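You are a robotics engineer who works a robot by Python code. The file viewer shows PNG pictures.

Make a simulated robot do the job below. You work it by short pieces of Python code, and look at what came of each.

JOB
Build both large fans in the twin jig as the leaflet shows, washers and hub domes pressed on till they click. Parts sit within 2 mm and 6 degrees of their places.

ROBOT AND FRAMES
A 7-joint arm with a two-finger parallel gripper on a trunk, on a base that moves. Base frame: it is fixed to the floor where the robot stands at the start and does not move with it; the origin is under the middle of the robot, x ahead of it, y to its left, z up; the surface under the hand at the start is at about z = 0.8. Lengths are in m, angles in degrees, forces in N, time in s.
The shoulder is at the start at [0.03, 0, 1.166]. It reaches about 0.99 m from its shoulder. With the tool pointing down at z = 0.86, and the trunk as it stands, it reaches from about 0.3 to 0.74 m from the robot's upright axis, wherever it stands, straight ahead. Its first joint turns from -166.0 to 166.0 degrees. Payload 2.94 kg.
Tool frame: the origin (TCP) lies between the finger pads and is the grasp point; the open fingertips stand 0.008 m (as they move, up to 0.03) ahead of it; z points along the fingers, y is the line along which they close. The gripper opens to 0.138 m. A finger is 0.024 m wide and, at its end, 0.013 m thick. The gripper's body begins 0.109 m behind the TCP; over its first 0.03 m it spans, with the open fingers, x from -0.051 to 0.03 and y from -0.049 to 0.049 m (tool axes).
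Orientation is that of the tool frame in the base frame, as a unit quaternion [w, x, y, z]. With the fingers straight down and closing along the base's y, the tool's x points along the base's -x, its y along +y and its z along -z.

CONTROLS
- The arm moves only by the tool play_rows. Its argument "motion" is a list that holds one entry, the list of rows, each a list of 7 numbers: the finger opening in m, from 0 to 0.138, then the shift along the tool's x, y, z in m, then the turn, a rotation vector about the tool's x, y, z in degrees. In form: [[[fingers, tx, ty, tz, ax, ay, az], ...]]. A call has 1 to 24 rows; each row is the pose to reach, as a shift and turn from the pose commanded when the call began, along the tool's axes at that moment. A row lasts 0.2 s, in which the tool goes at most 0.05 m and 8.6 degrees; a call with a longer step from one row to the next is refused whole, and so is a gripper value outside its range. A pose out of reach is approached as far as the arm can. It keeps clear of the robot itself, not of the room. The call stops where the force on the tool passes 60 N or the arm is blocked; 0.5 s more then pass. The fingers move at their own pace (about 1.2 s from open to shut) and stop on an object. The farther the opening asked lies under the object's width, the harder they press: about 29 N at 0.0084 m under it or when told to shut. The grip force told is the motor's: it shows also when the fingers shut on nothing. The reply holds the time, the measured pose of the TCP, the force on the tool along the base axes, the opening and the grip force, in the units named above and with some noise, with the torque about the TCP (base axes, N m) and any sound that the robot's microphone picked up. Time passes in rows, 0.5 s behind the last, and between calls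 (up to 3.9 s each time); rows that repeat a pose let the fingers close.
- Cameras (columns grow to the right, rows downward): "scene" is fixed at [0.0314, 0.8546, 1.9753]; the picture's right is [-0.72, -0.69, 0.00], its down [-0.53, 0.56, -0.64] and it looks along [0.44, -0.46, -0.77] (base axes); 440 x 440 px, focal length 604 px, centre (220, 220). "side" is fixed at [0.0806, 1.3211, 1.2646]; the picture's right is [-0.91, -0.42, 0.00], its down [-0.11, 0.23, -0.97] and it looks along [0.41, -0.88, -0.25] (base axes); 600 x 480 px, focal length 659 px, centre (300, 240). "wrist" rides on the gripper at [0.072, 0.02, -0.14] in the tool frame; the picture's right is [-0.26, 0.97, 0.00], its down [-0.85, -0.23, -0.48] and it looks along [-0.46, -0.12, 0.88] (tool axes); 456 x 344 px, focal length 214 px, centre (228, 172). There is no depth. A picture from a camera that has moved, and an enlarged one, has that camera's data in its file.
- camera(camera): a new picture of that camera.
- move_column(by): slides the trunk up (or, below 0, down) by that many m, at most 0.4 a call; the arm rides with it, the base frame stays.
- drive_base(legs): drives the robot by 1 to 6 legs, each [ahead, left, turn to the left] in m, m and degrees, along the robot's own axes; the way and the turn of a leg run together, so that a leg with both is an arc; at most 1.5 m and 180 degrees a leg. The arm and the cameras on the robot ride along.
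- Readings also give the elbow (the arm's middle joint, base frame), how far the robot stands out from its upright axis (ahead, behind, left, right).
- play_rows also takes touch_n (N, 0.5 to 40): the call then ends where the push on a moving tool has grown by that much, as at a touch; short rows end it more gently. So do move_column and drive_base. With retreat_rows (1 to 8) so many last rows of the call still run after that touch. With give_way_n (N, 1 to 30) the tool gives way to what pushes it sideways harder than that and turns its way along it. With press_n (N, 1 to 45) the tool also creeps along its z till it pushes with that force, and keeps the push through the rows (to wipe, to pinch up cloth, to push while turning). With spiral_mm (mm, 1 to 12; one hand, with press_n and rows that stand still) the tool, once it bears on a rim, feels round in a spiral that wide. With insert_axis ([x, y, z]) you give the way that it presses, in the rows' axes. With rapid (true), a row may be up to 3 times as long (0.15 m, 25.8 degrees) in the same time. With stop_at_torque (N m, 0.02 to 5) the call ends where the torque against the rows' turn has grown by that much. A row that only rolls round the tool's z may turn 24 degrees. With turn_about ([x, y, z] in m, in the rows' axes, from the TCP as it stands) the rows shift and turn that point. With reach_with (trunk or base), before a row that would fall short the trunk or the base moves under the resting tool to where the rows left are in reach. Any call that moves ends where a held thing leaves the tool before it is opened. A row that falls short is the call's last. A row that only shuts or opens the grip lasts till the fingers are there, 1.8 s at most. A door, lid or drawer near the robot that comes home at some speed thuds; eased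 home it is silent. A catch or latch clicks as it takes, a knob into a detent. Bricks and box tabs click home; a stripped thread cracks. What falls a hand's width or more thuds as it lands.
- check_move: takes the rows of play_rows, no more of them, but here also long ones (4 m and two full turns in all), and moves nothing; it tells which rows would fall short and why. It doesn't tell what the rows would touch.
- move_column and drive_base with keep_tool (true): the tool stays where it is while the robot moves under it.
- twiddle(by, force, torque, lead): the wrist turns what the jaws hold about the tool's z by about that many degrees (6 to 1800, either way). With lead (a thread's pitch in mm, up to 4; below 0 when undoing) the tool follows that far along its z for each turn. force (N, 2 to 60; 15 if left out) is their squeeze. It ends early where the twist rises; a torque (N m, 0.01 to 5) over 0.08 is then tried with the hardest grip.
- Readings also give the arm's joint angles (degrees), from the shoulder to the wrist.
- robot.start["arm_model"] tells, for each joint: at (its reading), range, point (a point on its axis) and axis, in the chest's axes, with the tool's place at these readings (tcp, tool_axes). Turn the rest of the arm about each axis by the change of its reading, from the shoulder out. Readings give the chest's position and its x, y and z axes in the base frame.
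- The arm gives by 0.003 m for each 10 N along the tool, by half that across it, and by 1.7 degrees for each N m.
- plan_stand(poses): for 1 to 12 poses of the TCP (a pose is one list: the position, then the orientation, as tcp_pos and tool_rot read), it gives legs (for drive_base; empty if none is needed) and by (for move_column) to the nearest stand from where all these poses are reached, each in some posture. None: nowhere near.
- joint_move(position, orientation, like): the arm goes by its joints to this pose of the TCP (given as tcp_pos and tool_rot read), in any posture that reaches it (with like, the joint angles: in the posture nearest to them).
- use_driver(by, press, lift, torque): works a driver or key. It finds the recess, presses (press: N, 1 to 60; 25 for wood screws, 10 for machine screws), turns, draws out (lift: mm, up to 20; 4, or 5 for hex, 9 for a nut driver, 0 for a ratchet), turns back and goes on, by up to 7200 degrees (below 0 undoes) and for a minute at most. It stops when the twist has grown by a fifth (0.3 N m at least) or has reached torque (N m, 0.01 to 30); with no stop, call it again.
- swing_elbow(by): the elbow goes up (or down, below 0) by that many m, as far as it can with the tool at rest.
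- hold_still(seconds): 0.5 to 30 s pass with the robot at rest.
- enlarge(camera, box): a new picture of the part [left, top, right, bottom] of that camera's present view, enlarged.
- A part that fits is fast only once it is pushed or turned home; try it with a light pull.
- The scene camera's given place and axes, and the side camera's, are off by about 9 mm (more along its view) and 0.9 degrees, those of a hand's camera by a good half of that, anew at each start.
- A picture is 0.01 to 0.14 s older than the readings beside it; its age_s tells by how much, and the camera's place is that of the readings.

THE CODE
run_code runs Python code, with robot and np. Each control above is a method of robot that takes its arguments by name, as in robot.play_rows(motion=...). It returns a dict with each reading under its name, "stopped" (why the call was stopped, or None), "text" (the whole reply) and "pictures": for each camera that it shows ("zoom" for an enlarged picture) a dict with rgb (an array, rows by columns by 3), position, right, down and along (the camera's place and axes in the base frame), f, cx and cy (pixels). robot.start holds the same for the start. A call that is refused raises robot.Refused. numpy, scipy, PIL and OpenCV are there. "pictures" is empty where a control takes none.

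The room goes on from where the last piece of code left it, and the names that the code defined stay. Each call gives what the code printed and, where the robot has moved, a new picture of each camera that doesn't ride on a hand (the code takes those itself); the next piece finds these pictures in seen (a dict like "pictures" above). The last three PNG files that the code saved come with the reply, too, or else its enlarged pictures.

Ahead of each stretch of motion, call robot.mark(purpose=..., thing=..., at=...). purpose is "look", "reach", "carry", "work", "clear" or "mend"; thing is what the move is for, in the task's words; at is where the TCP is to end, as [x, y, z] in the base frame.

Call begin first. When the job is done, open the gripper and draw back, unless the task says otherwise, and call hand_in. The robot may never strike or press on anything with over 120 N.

Request:
begin()

```text
The code runs in /workdir/runs/start0.
t: 0.0
tcp_pos: [0.4139, -0.0145, 1.1222]
tool_rot: [0.0, 0.001, 1.0, 0.0]
wrist_force: [-0.3, 0.0, 0.8]
wrist_torque: [0.0, -0.02, 0.0]
width: 0.1381
grasp_force: 0.0
joint angles: [-13.8, 3.8, -16.7, 113.3, 1.2, 63.0, -3.4]
elbow: [0.0866, 0.0013, 1.5236]
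trunk travel left (down, up): [-0.387, 0.067]
robot x, y, heading: [0.0013, 0.0022, -0.0]
stands out: [0.465, 0.283, 0.283, 0.283]
chest position: [0.0005, 0.0003, 1.167]
chest axes: [[1.0, 0.0, 0.0], [0.0, 1.0, 0.0], [0.0, 0.0, 1.0]]
at 0 s; pictures: scene, side
```

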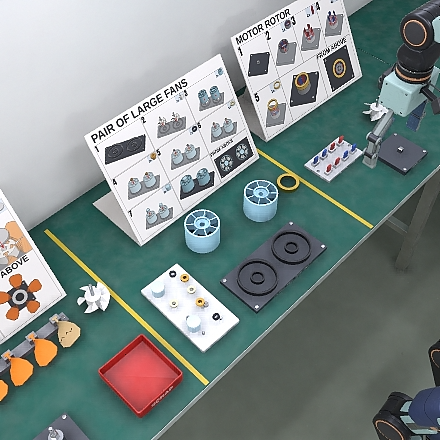

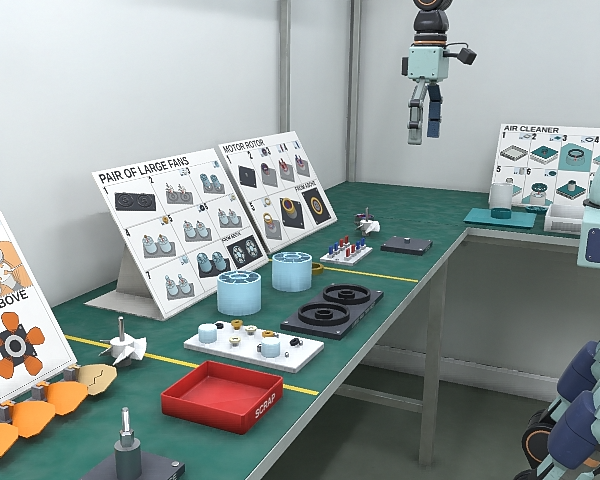

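```python
from PIL import Image
def save(p,name,scale=1):
    im=Image.fromarray(np.asarray(p['rgb']).astype('uint8'))
    if scale!=1: im=im.resize((int(im.width*scale),int(im.height*scale)),Image.LANCZOS)
    im.save(name)
print(robot.start.keys())
print(robot.start['arm_model'])
r=robot.enlarge(camera='scene',box=[80,50,270,240]); p=r['pictures']['zoom']; print({k:v for k,v in p.items() if k!='rgb'},p['rgb'].shape); save(p,'a.png')
r=robot.enlarge(camera='side',box=[85,140,275,330]); p=r['pictures']['zoom']; save(p,'b.png')
r=robot.camera(camera='wrist'); save(r['pictures']['wrist'],'c.png',2)
```

```text
dict_keys(['stopped', 'text', 't', 'tcp_pos', 'tool_rot', 'wrist_force', 'wrist_torque', 'width', 'grasp_force', 'joint angles', 'elbow', 'trunk travel left (down, up)', 'robot x, y, heading', 'stands out', 'chest position', 'chest axes', 'pictures', 'arm_model'])
{'at': [-13.83, 3.81, -16.71, 113.3, 1.23, 63.05, -3.4], 'range': [[-164.0, 164.0], [-84.0, 118.0], [-147.0, 147.0], [2.0, 147.0], [-164.0, 164.0], [-115.0, 115.0], [-172.0, 172.0]], 'point': [[0.03, 0.0, -0.14], [0.03, 0.0, 0.0], [0.037, 0.0017, 0.1078], [0.0874, 0.004, 0.357], [0.2025, -0.0021, 0.3367], [0.4143, -0.0147, 0.2289], [0.4143, -0.0147, 0.1589]], 'axis': [[0.0, 0.0, -1.0], [-0.239, 0.971, 0.0], [0.0646, 0.0159, 0.9978], [0.0496, 0.9986, -0.0191], [0.8898, -0.0529, -0.4532], [0.0594, 0.9982, 0.0001], [0.0, 0.0001, -1.0]], 'slides': [False, False, False, False, False, False, False], 'tcp': [0.4143, -0.0147, -0.0431], 'tool_axes': [[-1.0, 0.0, 0.0], [0.0, 1.0, 0.0001], [0.0, 0.0001, -1.0]]}
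{'position': array([0.0314, 0.8546, 1.9753]), 'right': array([-0.7208, -0.6931,  0.    ]), 'down': array([-0.5347,  0.556 , -0.6364]), 'along': array([ 0.4411, -0.4587, -0.7714]), 'f': 1399.8, 'cx': 324.2, 'cy': 393.7, 'age_s': 0.086} (440, 440, 3)
at 0 s; pictures: a.png, b.png, c.png
```

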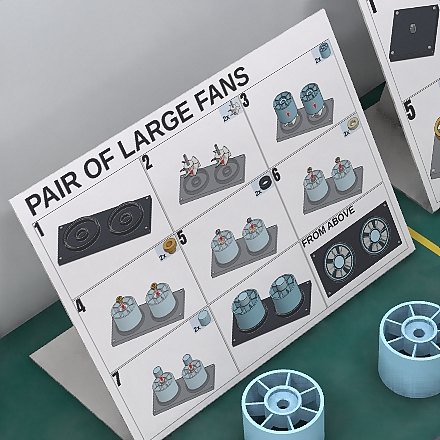

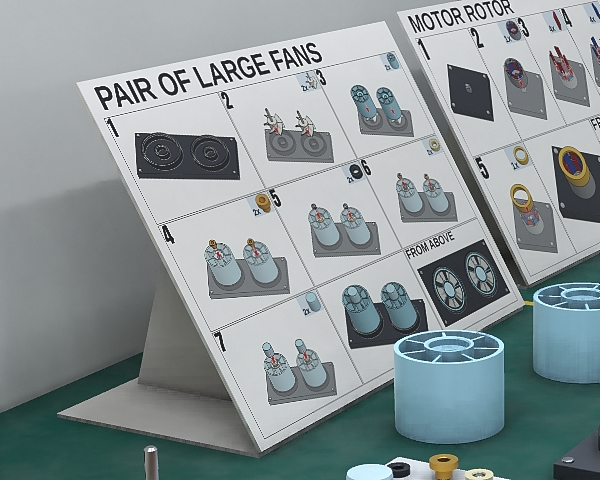

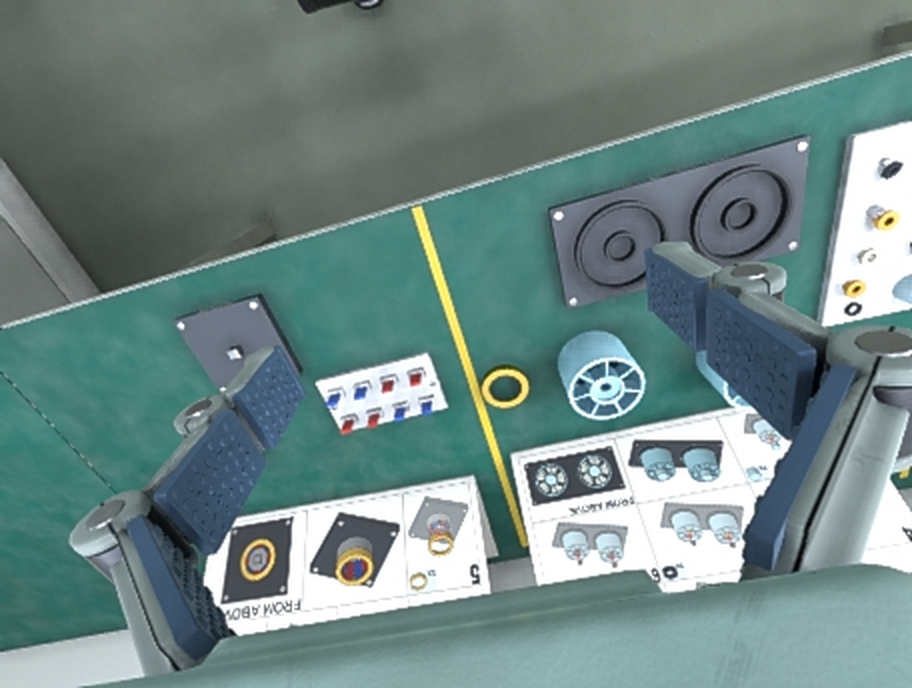

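```python
def zoom(cam,box,name=None,scale=1):
    r=robot.enlarge(camera=cam,box=box); p=r['pictures']['zoom']
    if name: save(p,name,scale)
    return p
zoom('side',[95,160,195,240],'a.png',1.7)
zoom('side',[160,155,260,235],'b.png',1.7)
zoom('side',[125,205,225,285],'c.png',1.7)
```

```text
at 0 s; pictures: a.png, b.png, c.png
```

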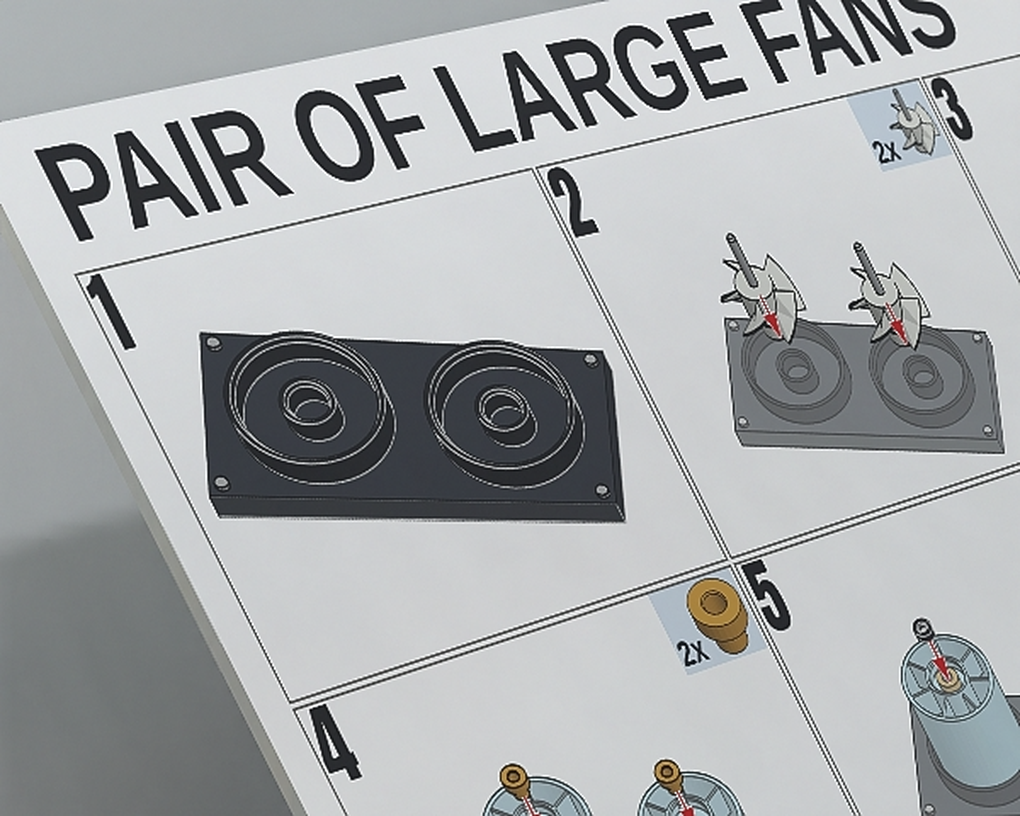

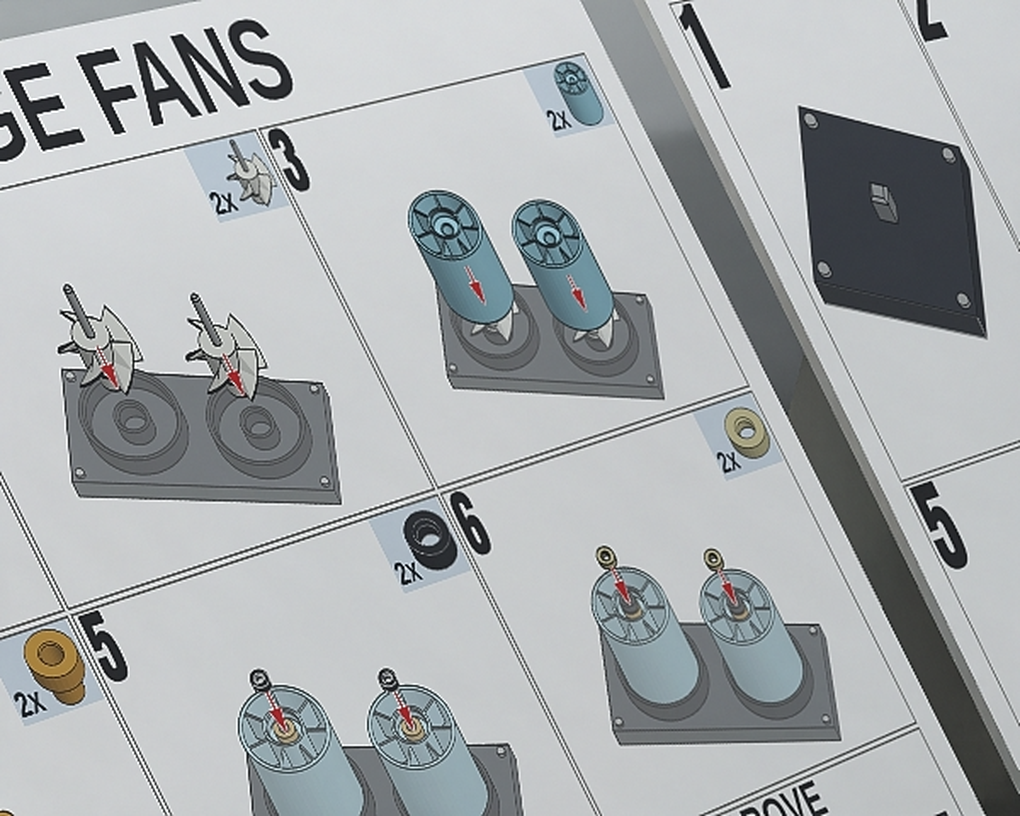

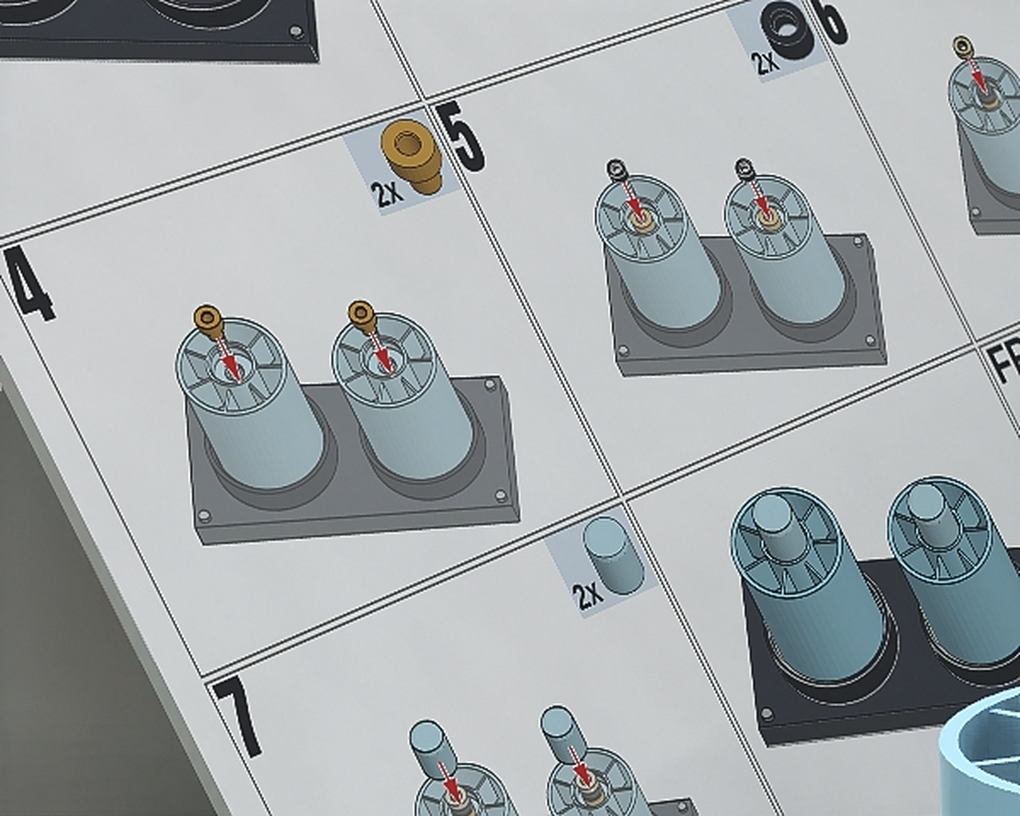

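```python
zoom('side',[170,230,270,310],'a.png',1.7)
zoom('side',[185,300,325,412],'b.png',1.7)
zoom('scene',[140,260,240,360],'c.png',2.2)
```

```text
at 0 s; pictures: a.png, b.png, c.png
```

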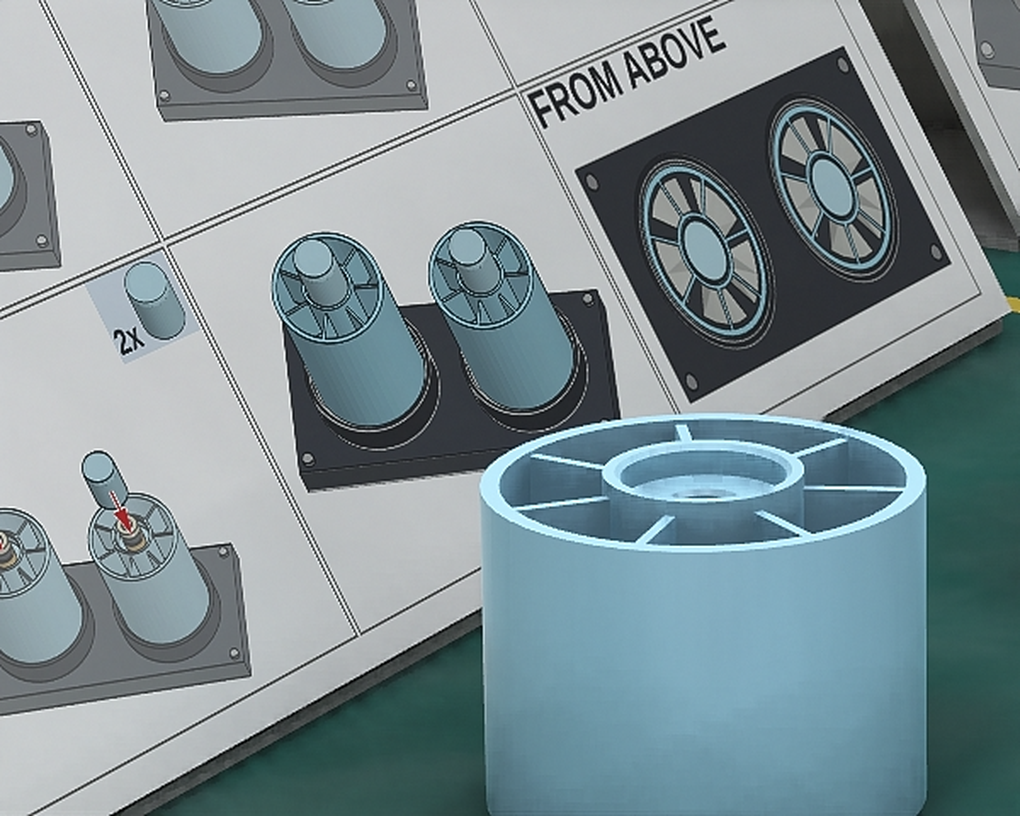

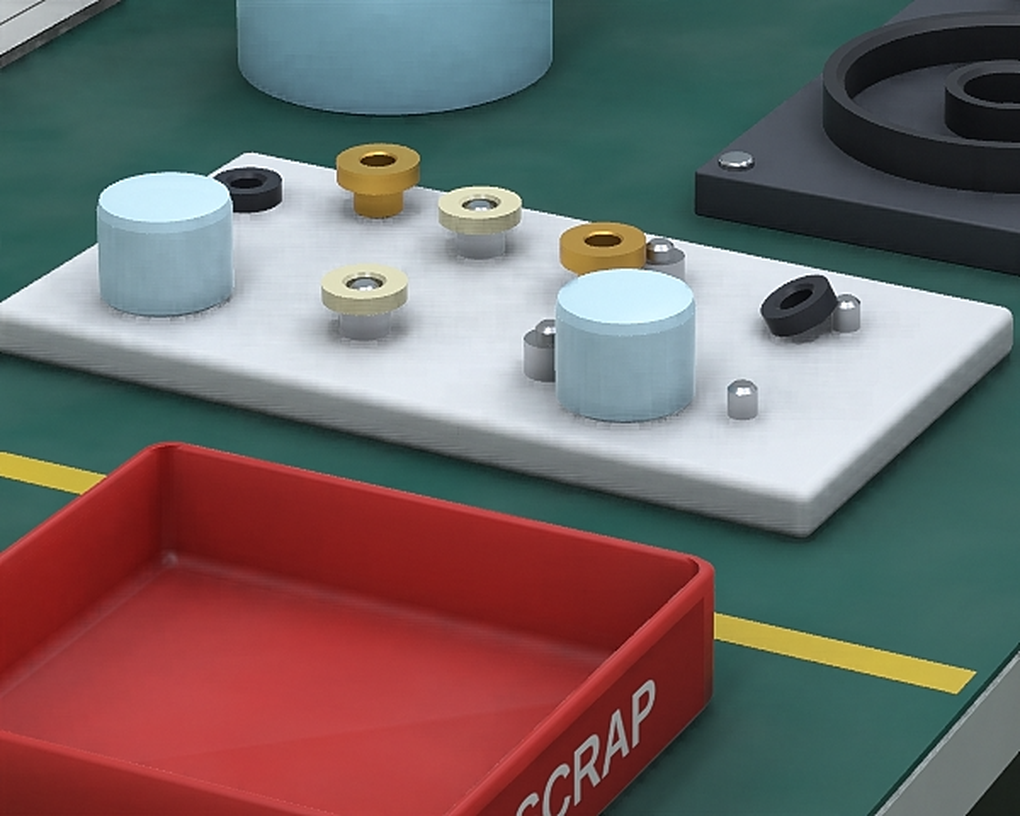

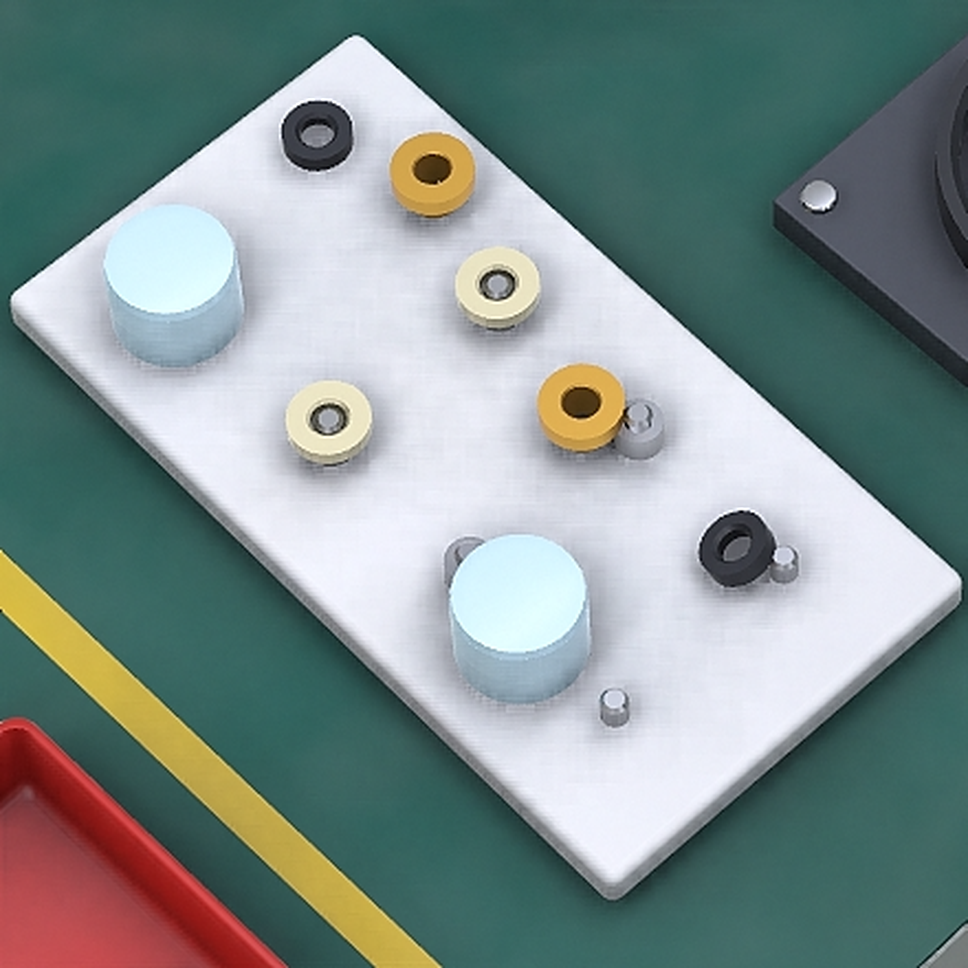

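```python
zoom('side',[75,300,175,380],'a.png',1.7)
zoom('side',[320,190,420,270],'b.png',1.7)
zoom('scene',[190,120,264,194],'c.png',2.2)
```

```text
at 0 s; pictures: a.png, b.png, c.png
```

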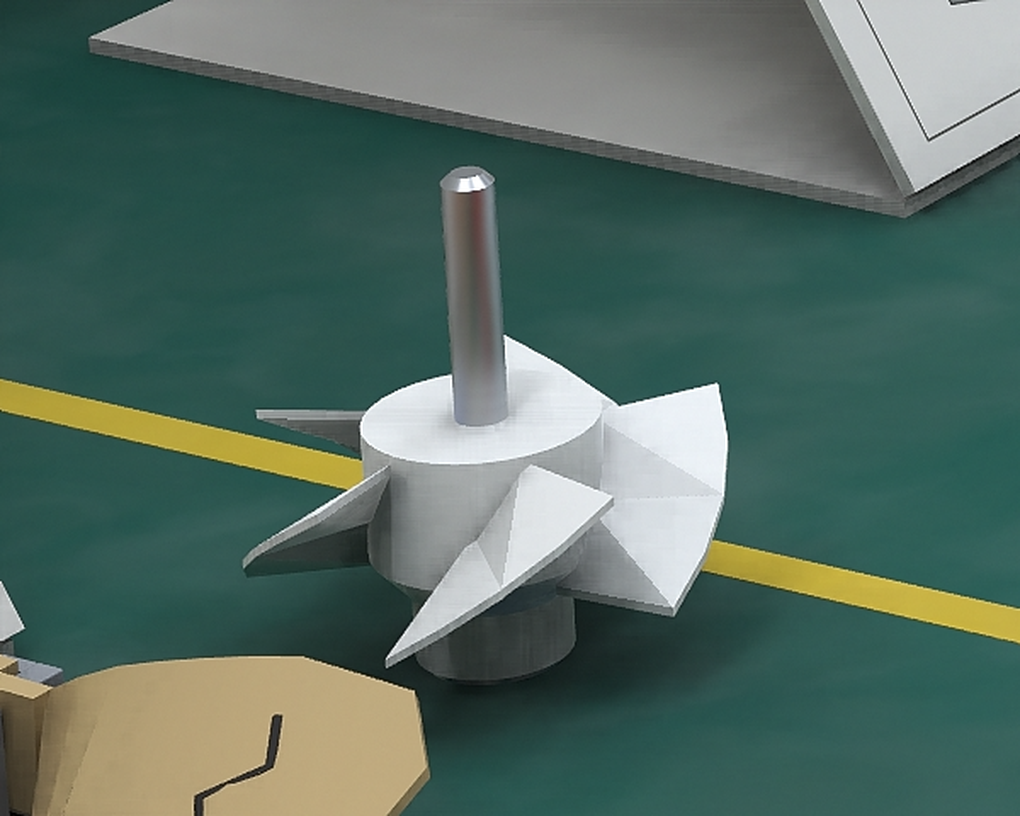

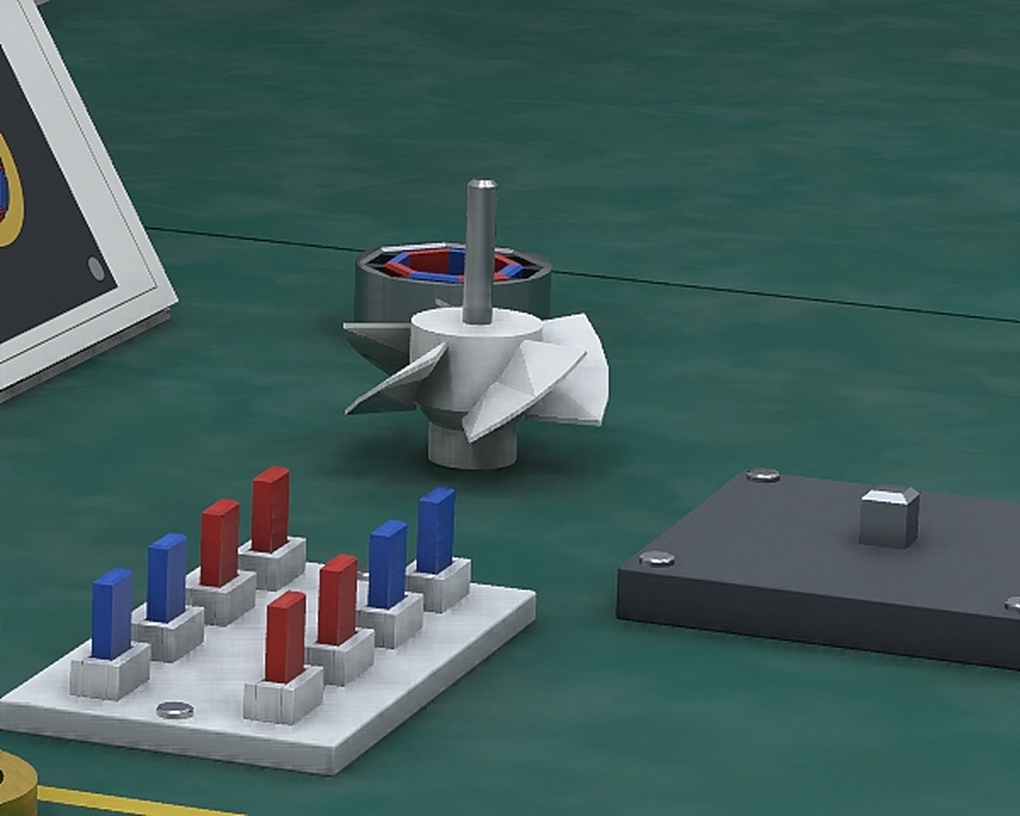

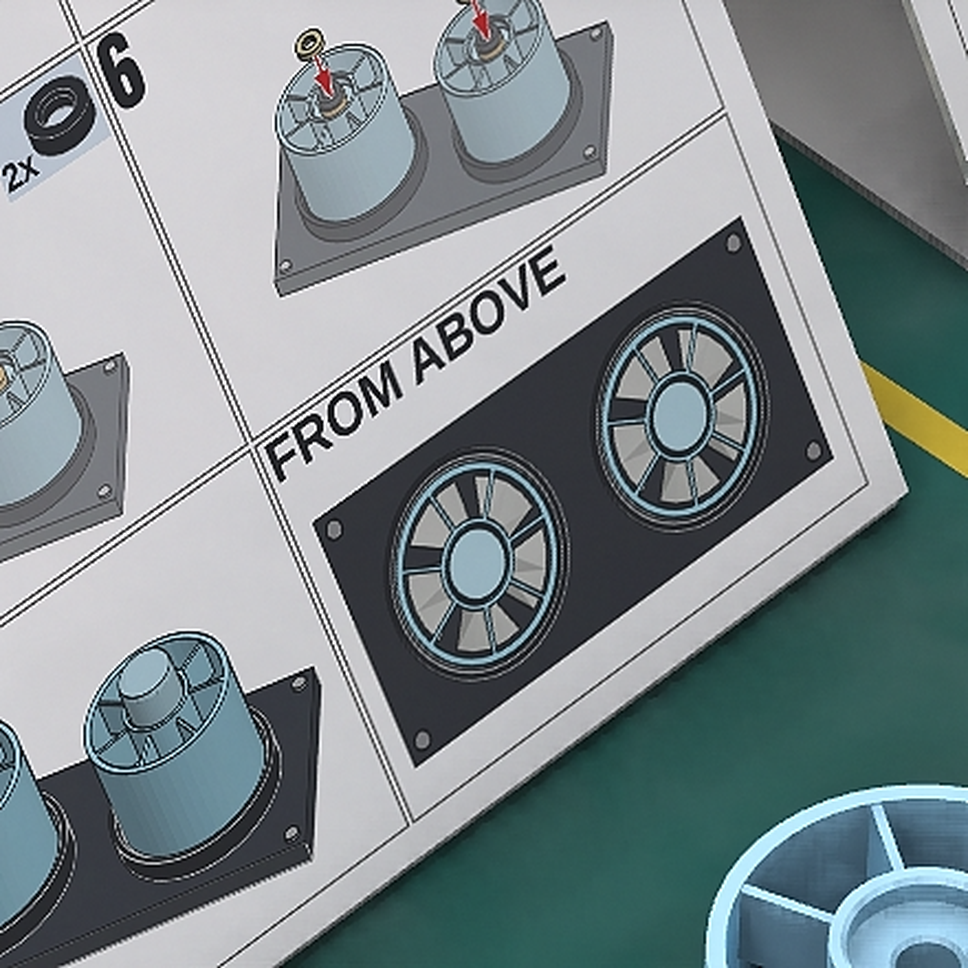

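```python
zoom('scene',[150,65,224,139],'a.png',2.2)
zoom('scene',[170,90,244,164],'b.png',2.2)
zoom('scene',[115,145,189,219],'c.png',2.2)
```

```text
at 0 s; pictures: a.png, b.png, c.png
```

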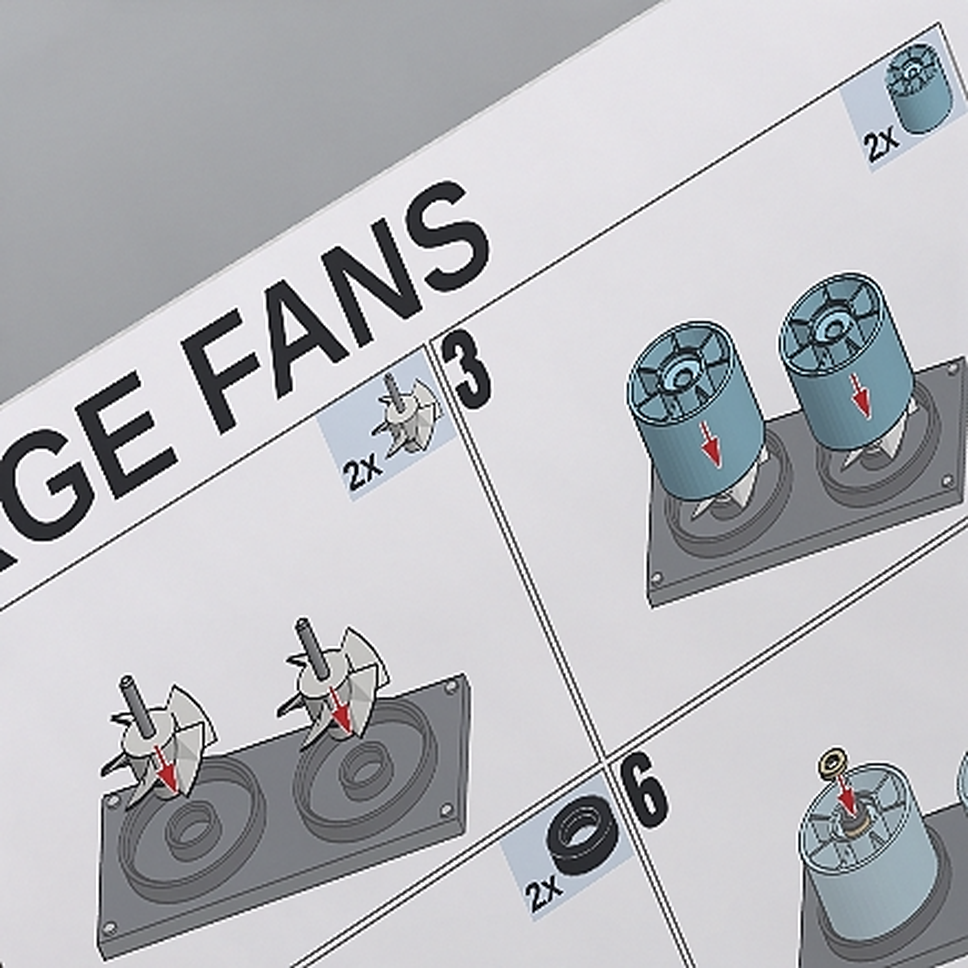

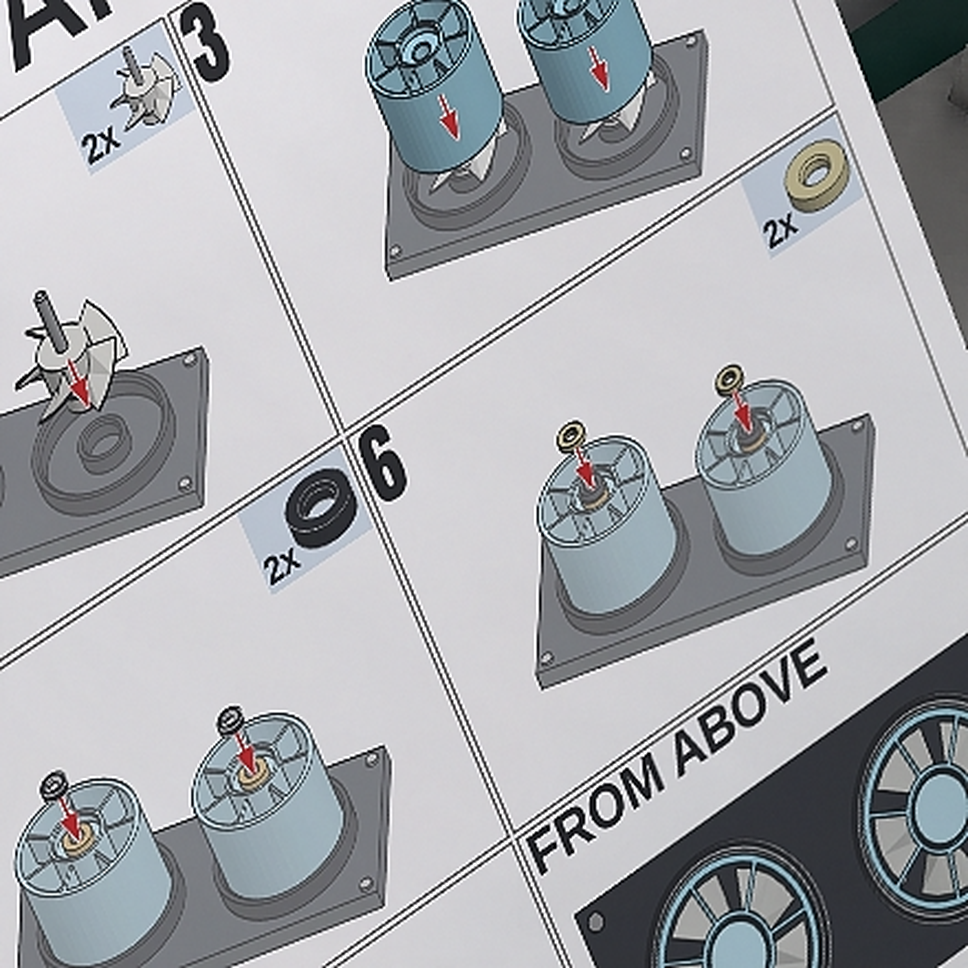

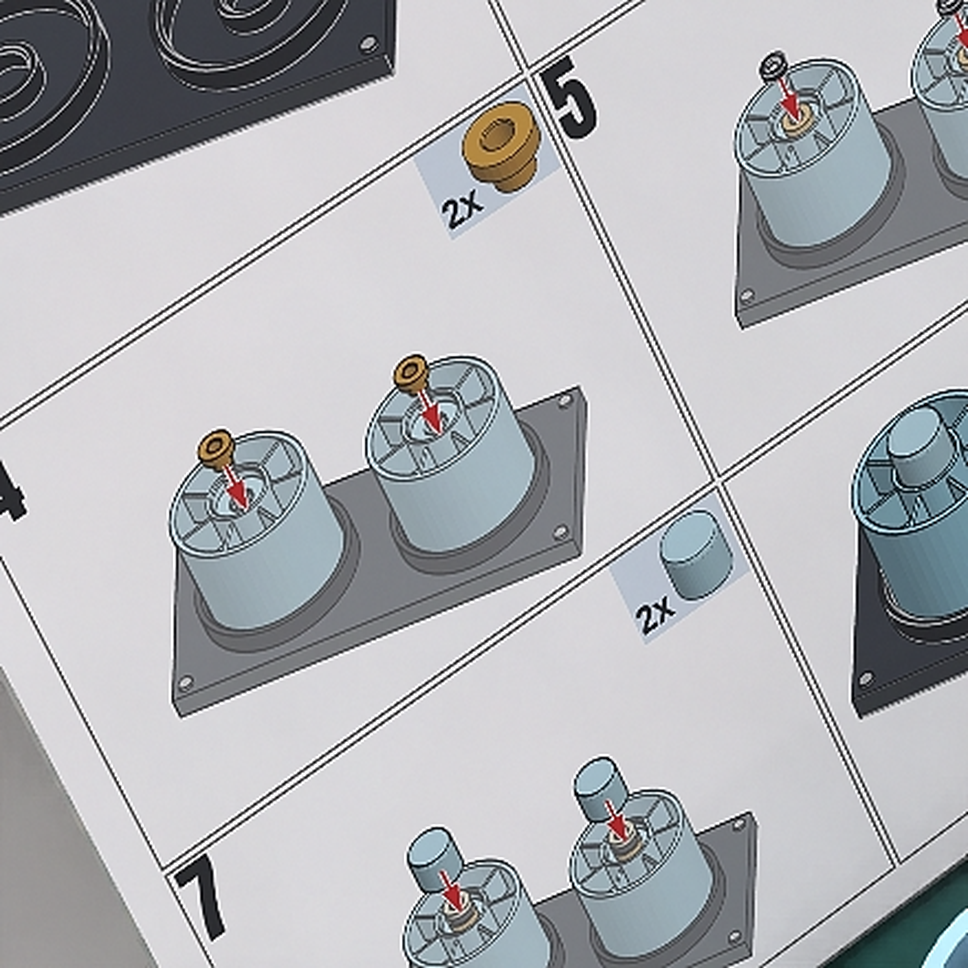

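```python
Z={}
Z['sc_jig']=zoom('scene',[215,205,330,320],'a.png',2.2)
Z['sc_hous']=zoom('scene',[175,160,290,275],'b.png',2.2)
Z['si_jig']=zoom('side',[270,255,395,355],'c.png',1.7)
```

```text
at 0 s; pictures: a.png, b.png, c.png
```

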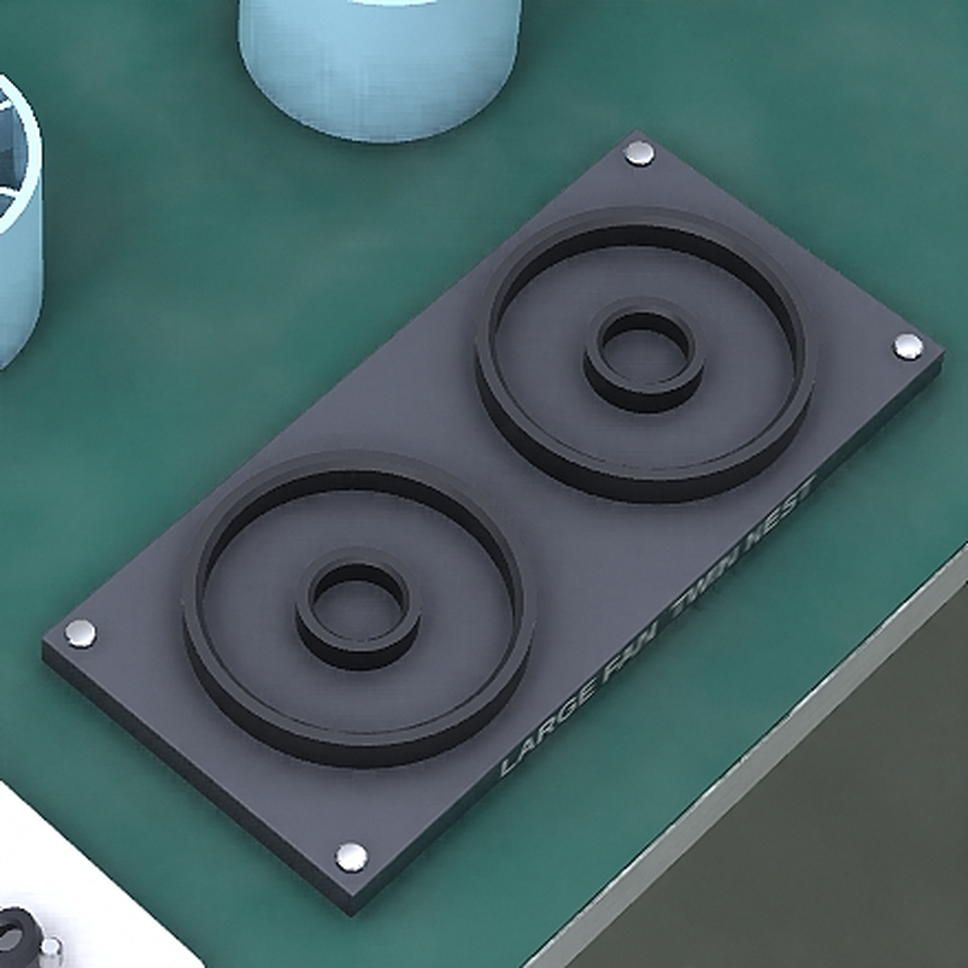

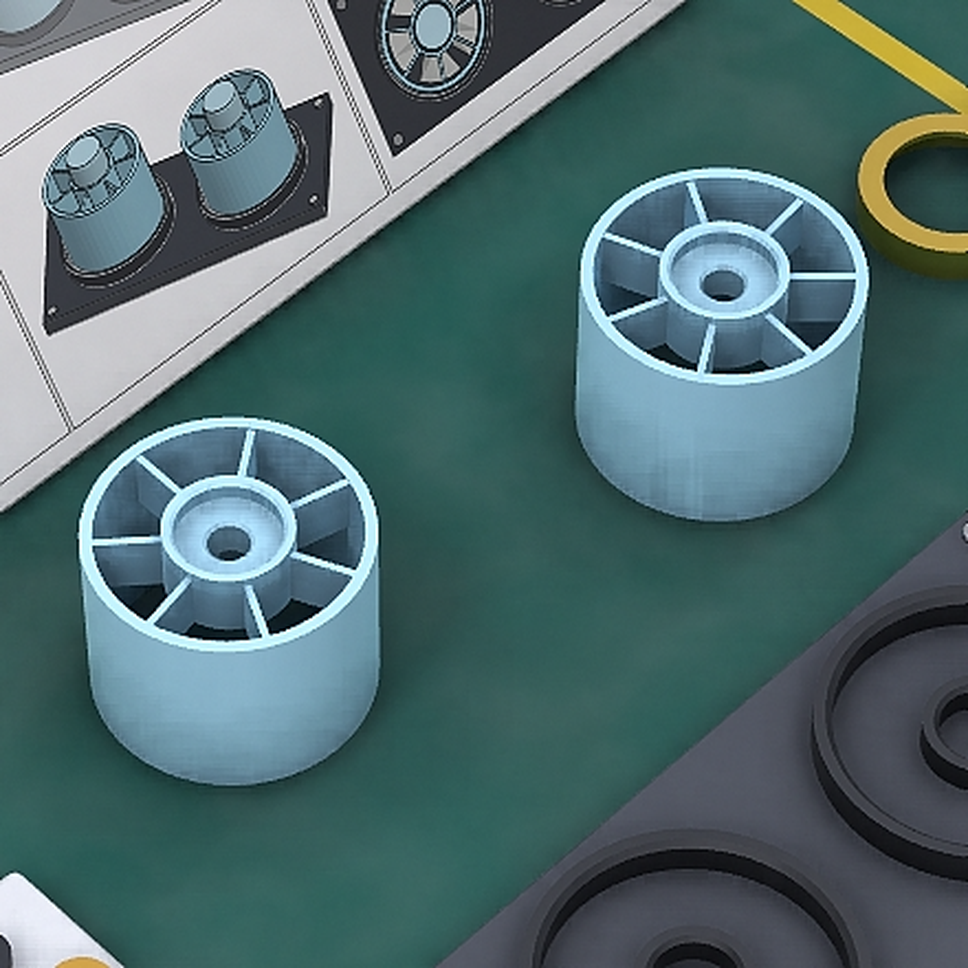

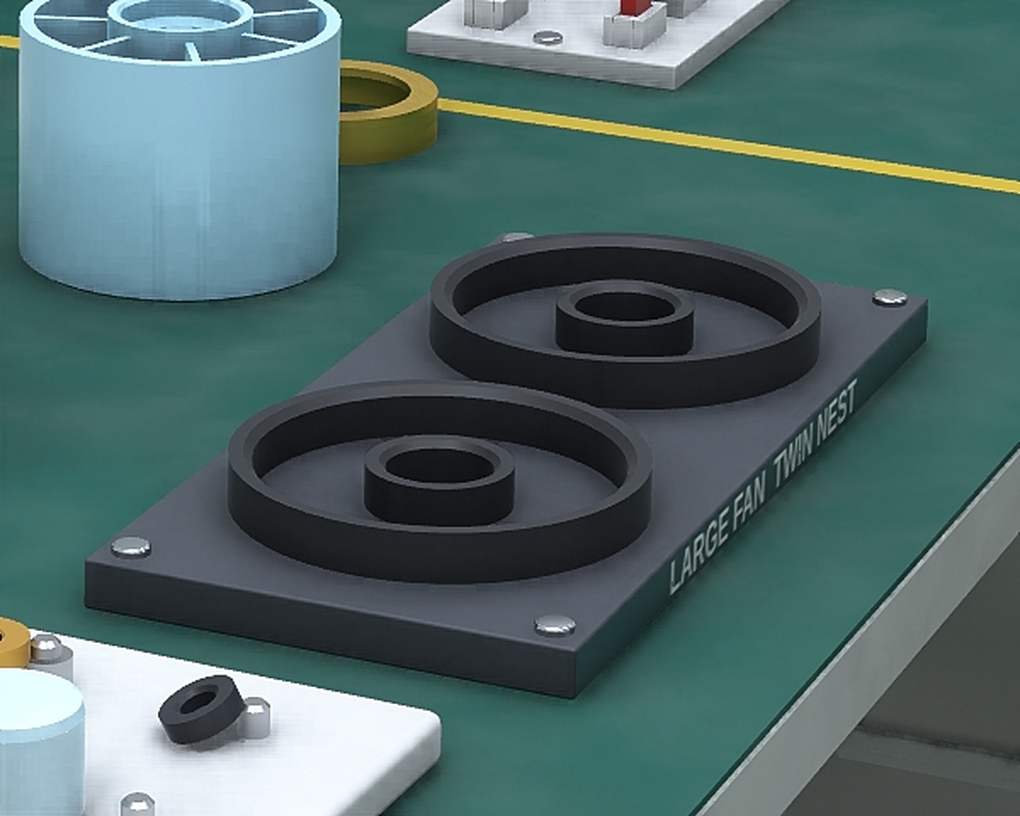

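```python
import cv2, pickle
from scipy.spatial.transform import Rotation as Rot
from scipy.optimize import least_squares
def camR(p):
    R=np.array([p['right'],p['down'],p['along']],float)
    U,_,Vt=np.linalg.svd(R); return U@Vt
def proj(p,X):
    X=np.atleast_2d(X); c=(X-p['position'])@camR(p).T
    return np.stack([p['cx']+p['f']*c[:,0]/c[:,2],p['cy']+p['f']*c[:,1]/c[:,2]],1)
def ray(p,u,v):
    d=camR(p).T@np.array([(u-p['cx'])/p['f'],(v-p['cy'])/p['f'],1.]); return np.array(p['position'],float),d/np.linalg.norm(d)
def onz(p,u,v,z):
    o,d=ray(p,u,v); return o+d*(z-o[2])/d[2]
def tri(rays):
    A=np.zeros((3,3));b=np.zeros(3)
    for o,d in rays:
        M=np.eye(3)-np.outer(d,d);A+=M;b+=M@o
    X=np.linalg.solve(A,b)
    return X,[np.linalg.norm(np.cross(X-o,d)) for o,d in rays]
np.set_printoptions(precision=4,suppress=True,linewidth=150)
for a,b in [((80,632),(131,545)),((351,857),(554,624)),((908,346),(889,297)),((357,598),(439,461)),((645,344),(625,302))]:
    print(tri([ray(Z['sc_jig'],a[0]/2.2,a[1]/2.2),ray(Z['si_jig'],b[0]/1.7,b[1]/1.7)]))
for c in ['scene','side']:
    print({k:v for k,v in robot.start['pictures'][c].items() if k!='rgb'})
r=robot.camera(camera='wrist'); W0=r['pictures']['wrist']; print({k:v for k,v in W0.items() if k!='rgb'}); print(r['text'])
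Z['si_hand0']=zoom('side',[365,50,490,150],'a.png',1.7)
Z['sc_hand0']=zoom('scene',[340,75,440,175],'b.png',2.2)
Z['w_jig0']=zoom('wrist',[265,55,417,170],'c.png',2.2)
```

```text
(array([0.5792, 0.2834, 0.804 ]), [np.float64(0.010692556012462719), np.float64(0.010692556012462546)])
(array([0.4763, 0.2844, 0.8034]), [np.float64(0.00932748773882554), np.float64(0.00932748773882545)])
(array([0.4757, 0.0458, 0.8045]), [np.float64(0.01123046026986043), np.float64(0.011230460269860333)])
(array([0.5274, 0.2265, 0.8133]), [np.float64(0.010270170461499424), np.float64(0.01027017046149929)])
(array([0.5268, 0.1042, 0.8139]), [np.float64(0.01118987113167315), np.float64(0.01118987113167317)])
{'position': array([0.0314, 0.8546, 1.9753]), 'right': array([-0.7208, -0.6931,  0.    ]), 'down': array([-0.5347,  0.556 , -0.6364]), 'along': array([ 0.4411, -0.4587, -0.7714]), 'f': 604.4, 'cx': 220.0, 'cy': 220.0, 'age_s': 0.086}
{'position': array([0.0806, 1.3211, 1.2646]), 'right': array([-0.9072, -0.4208,  0.    ]), 'down': array([-0.1061,  0.2288, -0.9677]), 'along': array([ 0.4072, -0.8779, -0.2522]), 'f': 659.4, 'cx': 300.0, 'cy': 240.0, 'age_s': 0.049}
{'position': array([0.3424, 0.0057, 1.2636]), 'right': array([0.2638, 0.9646, 0.0009]), 'down': array([ 0.8489, -0.2326,  0.4747]), 'along': array([ 0.4581, -0.1244, -0.8801]), 'f': 214.5, 'cx': 228.0, 'cy': 172.0, 'age_s': 0.024}
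taken
at 0 s; pictures: a.png, b.png, c.png
```

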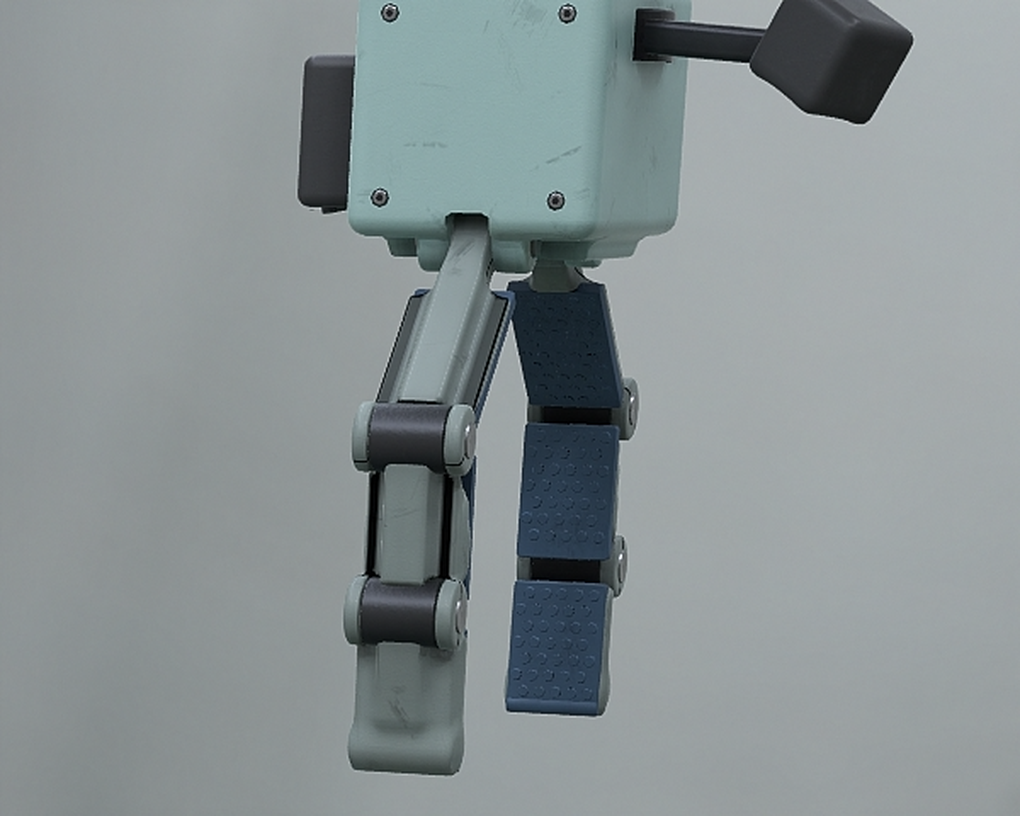

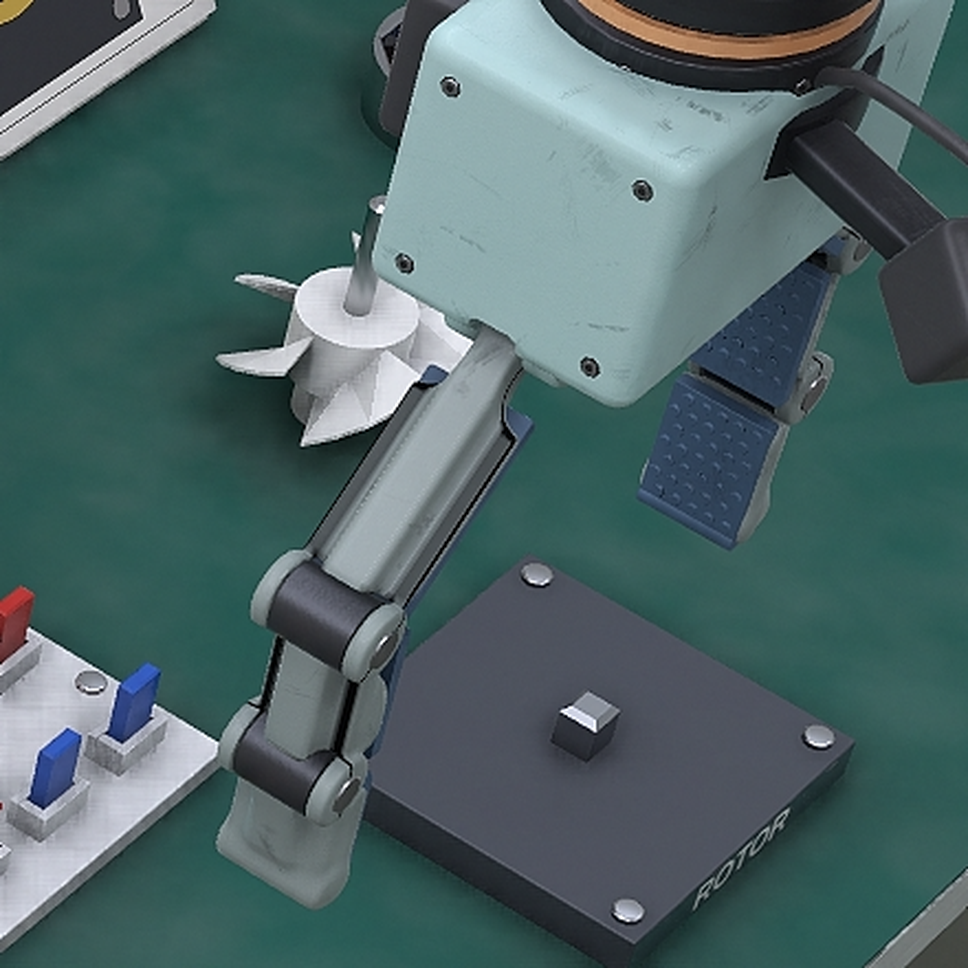

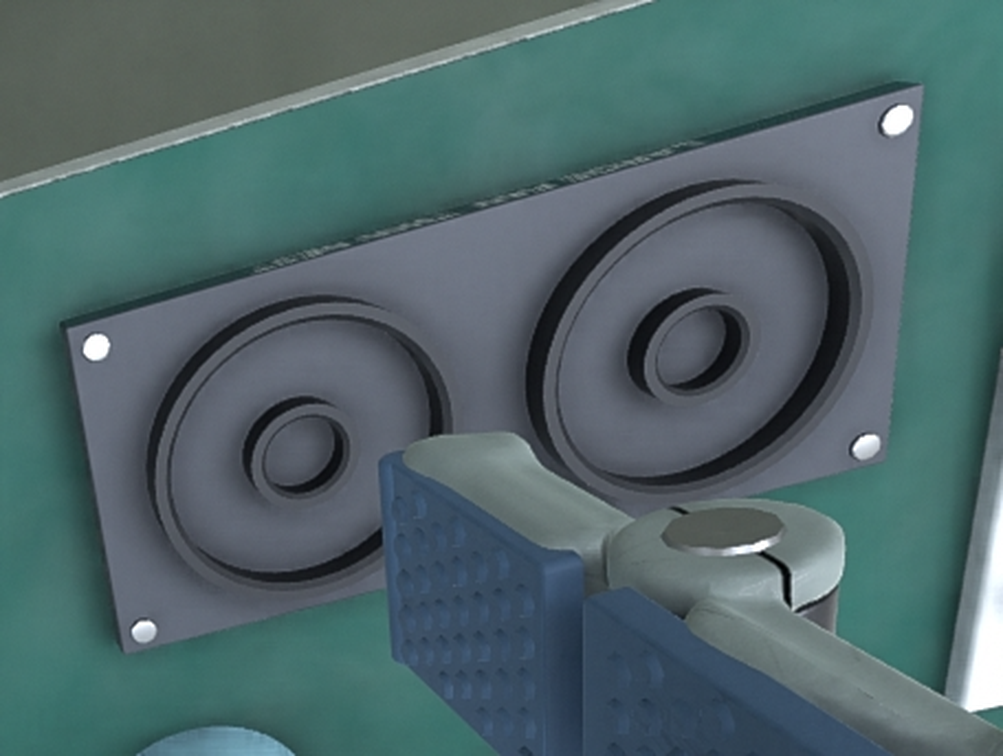

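```python
import time
SZ={'scene':(440,440),'side':(600,480),'wrist':(456,344)}
F0={'scene':604.4,'side':659.4,'wrist':214.5}
t=time.time()
p=zoom('scene',[100.5,100.25,173.8333,173.5833]); print({k:v for k,v in p.items() if k!='rgb'},p['rgb'].shape,time.time()-t)
p=zoom('wrist',[100,100,176,157]); print({k:v for k,v in p.items() if k!='rgb'},p['rgb'].shape,time.time()-t)
p=zoom('wrist',[100,100,176,176]); print({k:v for k,v in p.items() if k!='rgb'},p['rgb'].shape,time.time()-t)
p=zoom('side',[100,100,200,180]); print({k:v for k,v in p.items() if k!='rgb'},p['rgb'].shape,time.time()-t)
p=zoom('scene',[100,100,180,180]); print({k:v for k,v in p.items() if k!='rgb'},p['rgb'].shape,time.time()-t)
r=robot.enlarge(camera='wrist',box=[100,100,176,157]); print(r.keys(), r['text'])
```

```text
{'position': array([0.0314, 0.8546, 1.9753]), 'right': array([-0.7208, -0.6931,  0.    ]), 'down': array([-0.5347,  0.556 , -0.6364]), 'along': array([ 0.4411, -0.4587, -0.7714]), 'f': 3623.4, 'cx': 716.6, 'cy': 718.1, 'age_s': 0.086} (440, 440, 3) 0.5736696720123291
{'position': array([0.3424, 0.0057, 1.2636]), 'right': array([0.2638, 0.9646, 0.0009]), 'down': array([ 0.8489, -0.2326,  0.4747]), 'along': array([ 0.4581, -0.1244, -0.8801]), 'f': 1286.9, 'cx': 768.0, 'cy': 433.0, 'age_s': 0.024} (344, 456, 3) 0.9992690086364746
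{'position': array([0.3424, 0.0057, 1.2636]), 'right': array([0.2638, 0.9646, 0.0009]), 'down': array([ 0.8489, -0.2326,  0.4747]), 'along': array([ 0.4581, -0.1244, -0.8801]), 'f': 970.9, 'cx': 635.4, 'cy': 325.9, 'age_s': 0.024} (344, 456, 3) 1.3656976222991943
{'position': array([0.0806, 1.3211, 1.2646]), 'right': array([-0.9072, -0.4208,  0.    ]), 'down': array([-0.1061,  0.2288, -0.9677]), 'along': array([ 0.4072, -0.8779, -0.2522]), 'f': 3956.4, 'cx': 1200.0, 'cy': 840.0, 'age_s': 0.049} (480, 600, 3) 1.8509836196899414
{'position': array([0.0314, 0.8546, 1.9753]), 'right': array([-0.7208, -0.6931,  0.    ]), 'down': array([-0.5347,  0.556 , -0.6364]), 'along': array([ 0.4411, -0.4587, -0.7714]), 'f': 3324.4, 'cx': 660.0, 'cy': 660.0, 'age_s': 0.086} (440, 440, 3) 2.20367169380188
dict_keys(['stopped', 'text', '6.00 times; it has an f, cx and cy of its own', 'pictures']) 6.00 times; it has an f, cx and cy of its own
at 0 s; pictures: 027_zoom.png, 028_zoom.png, 029_zoom.png
```

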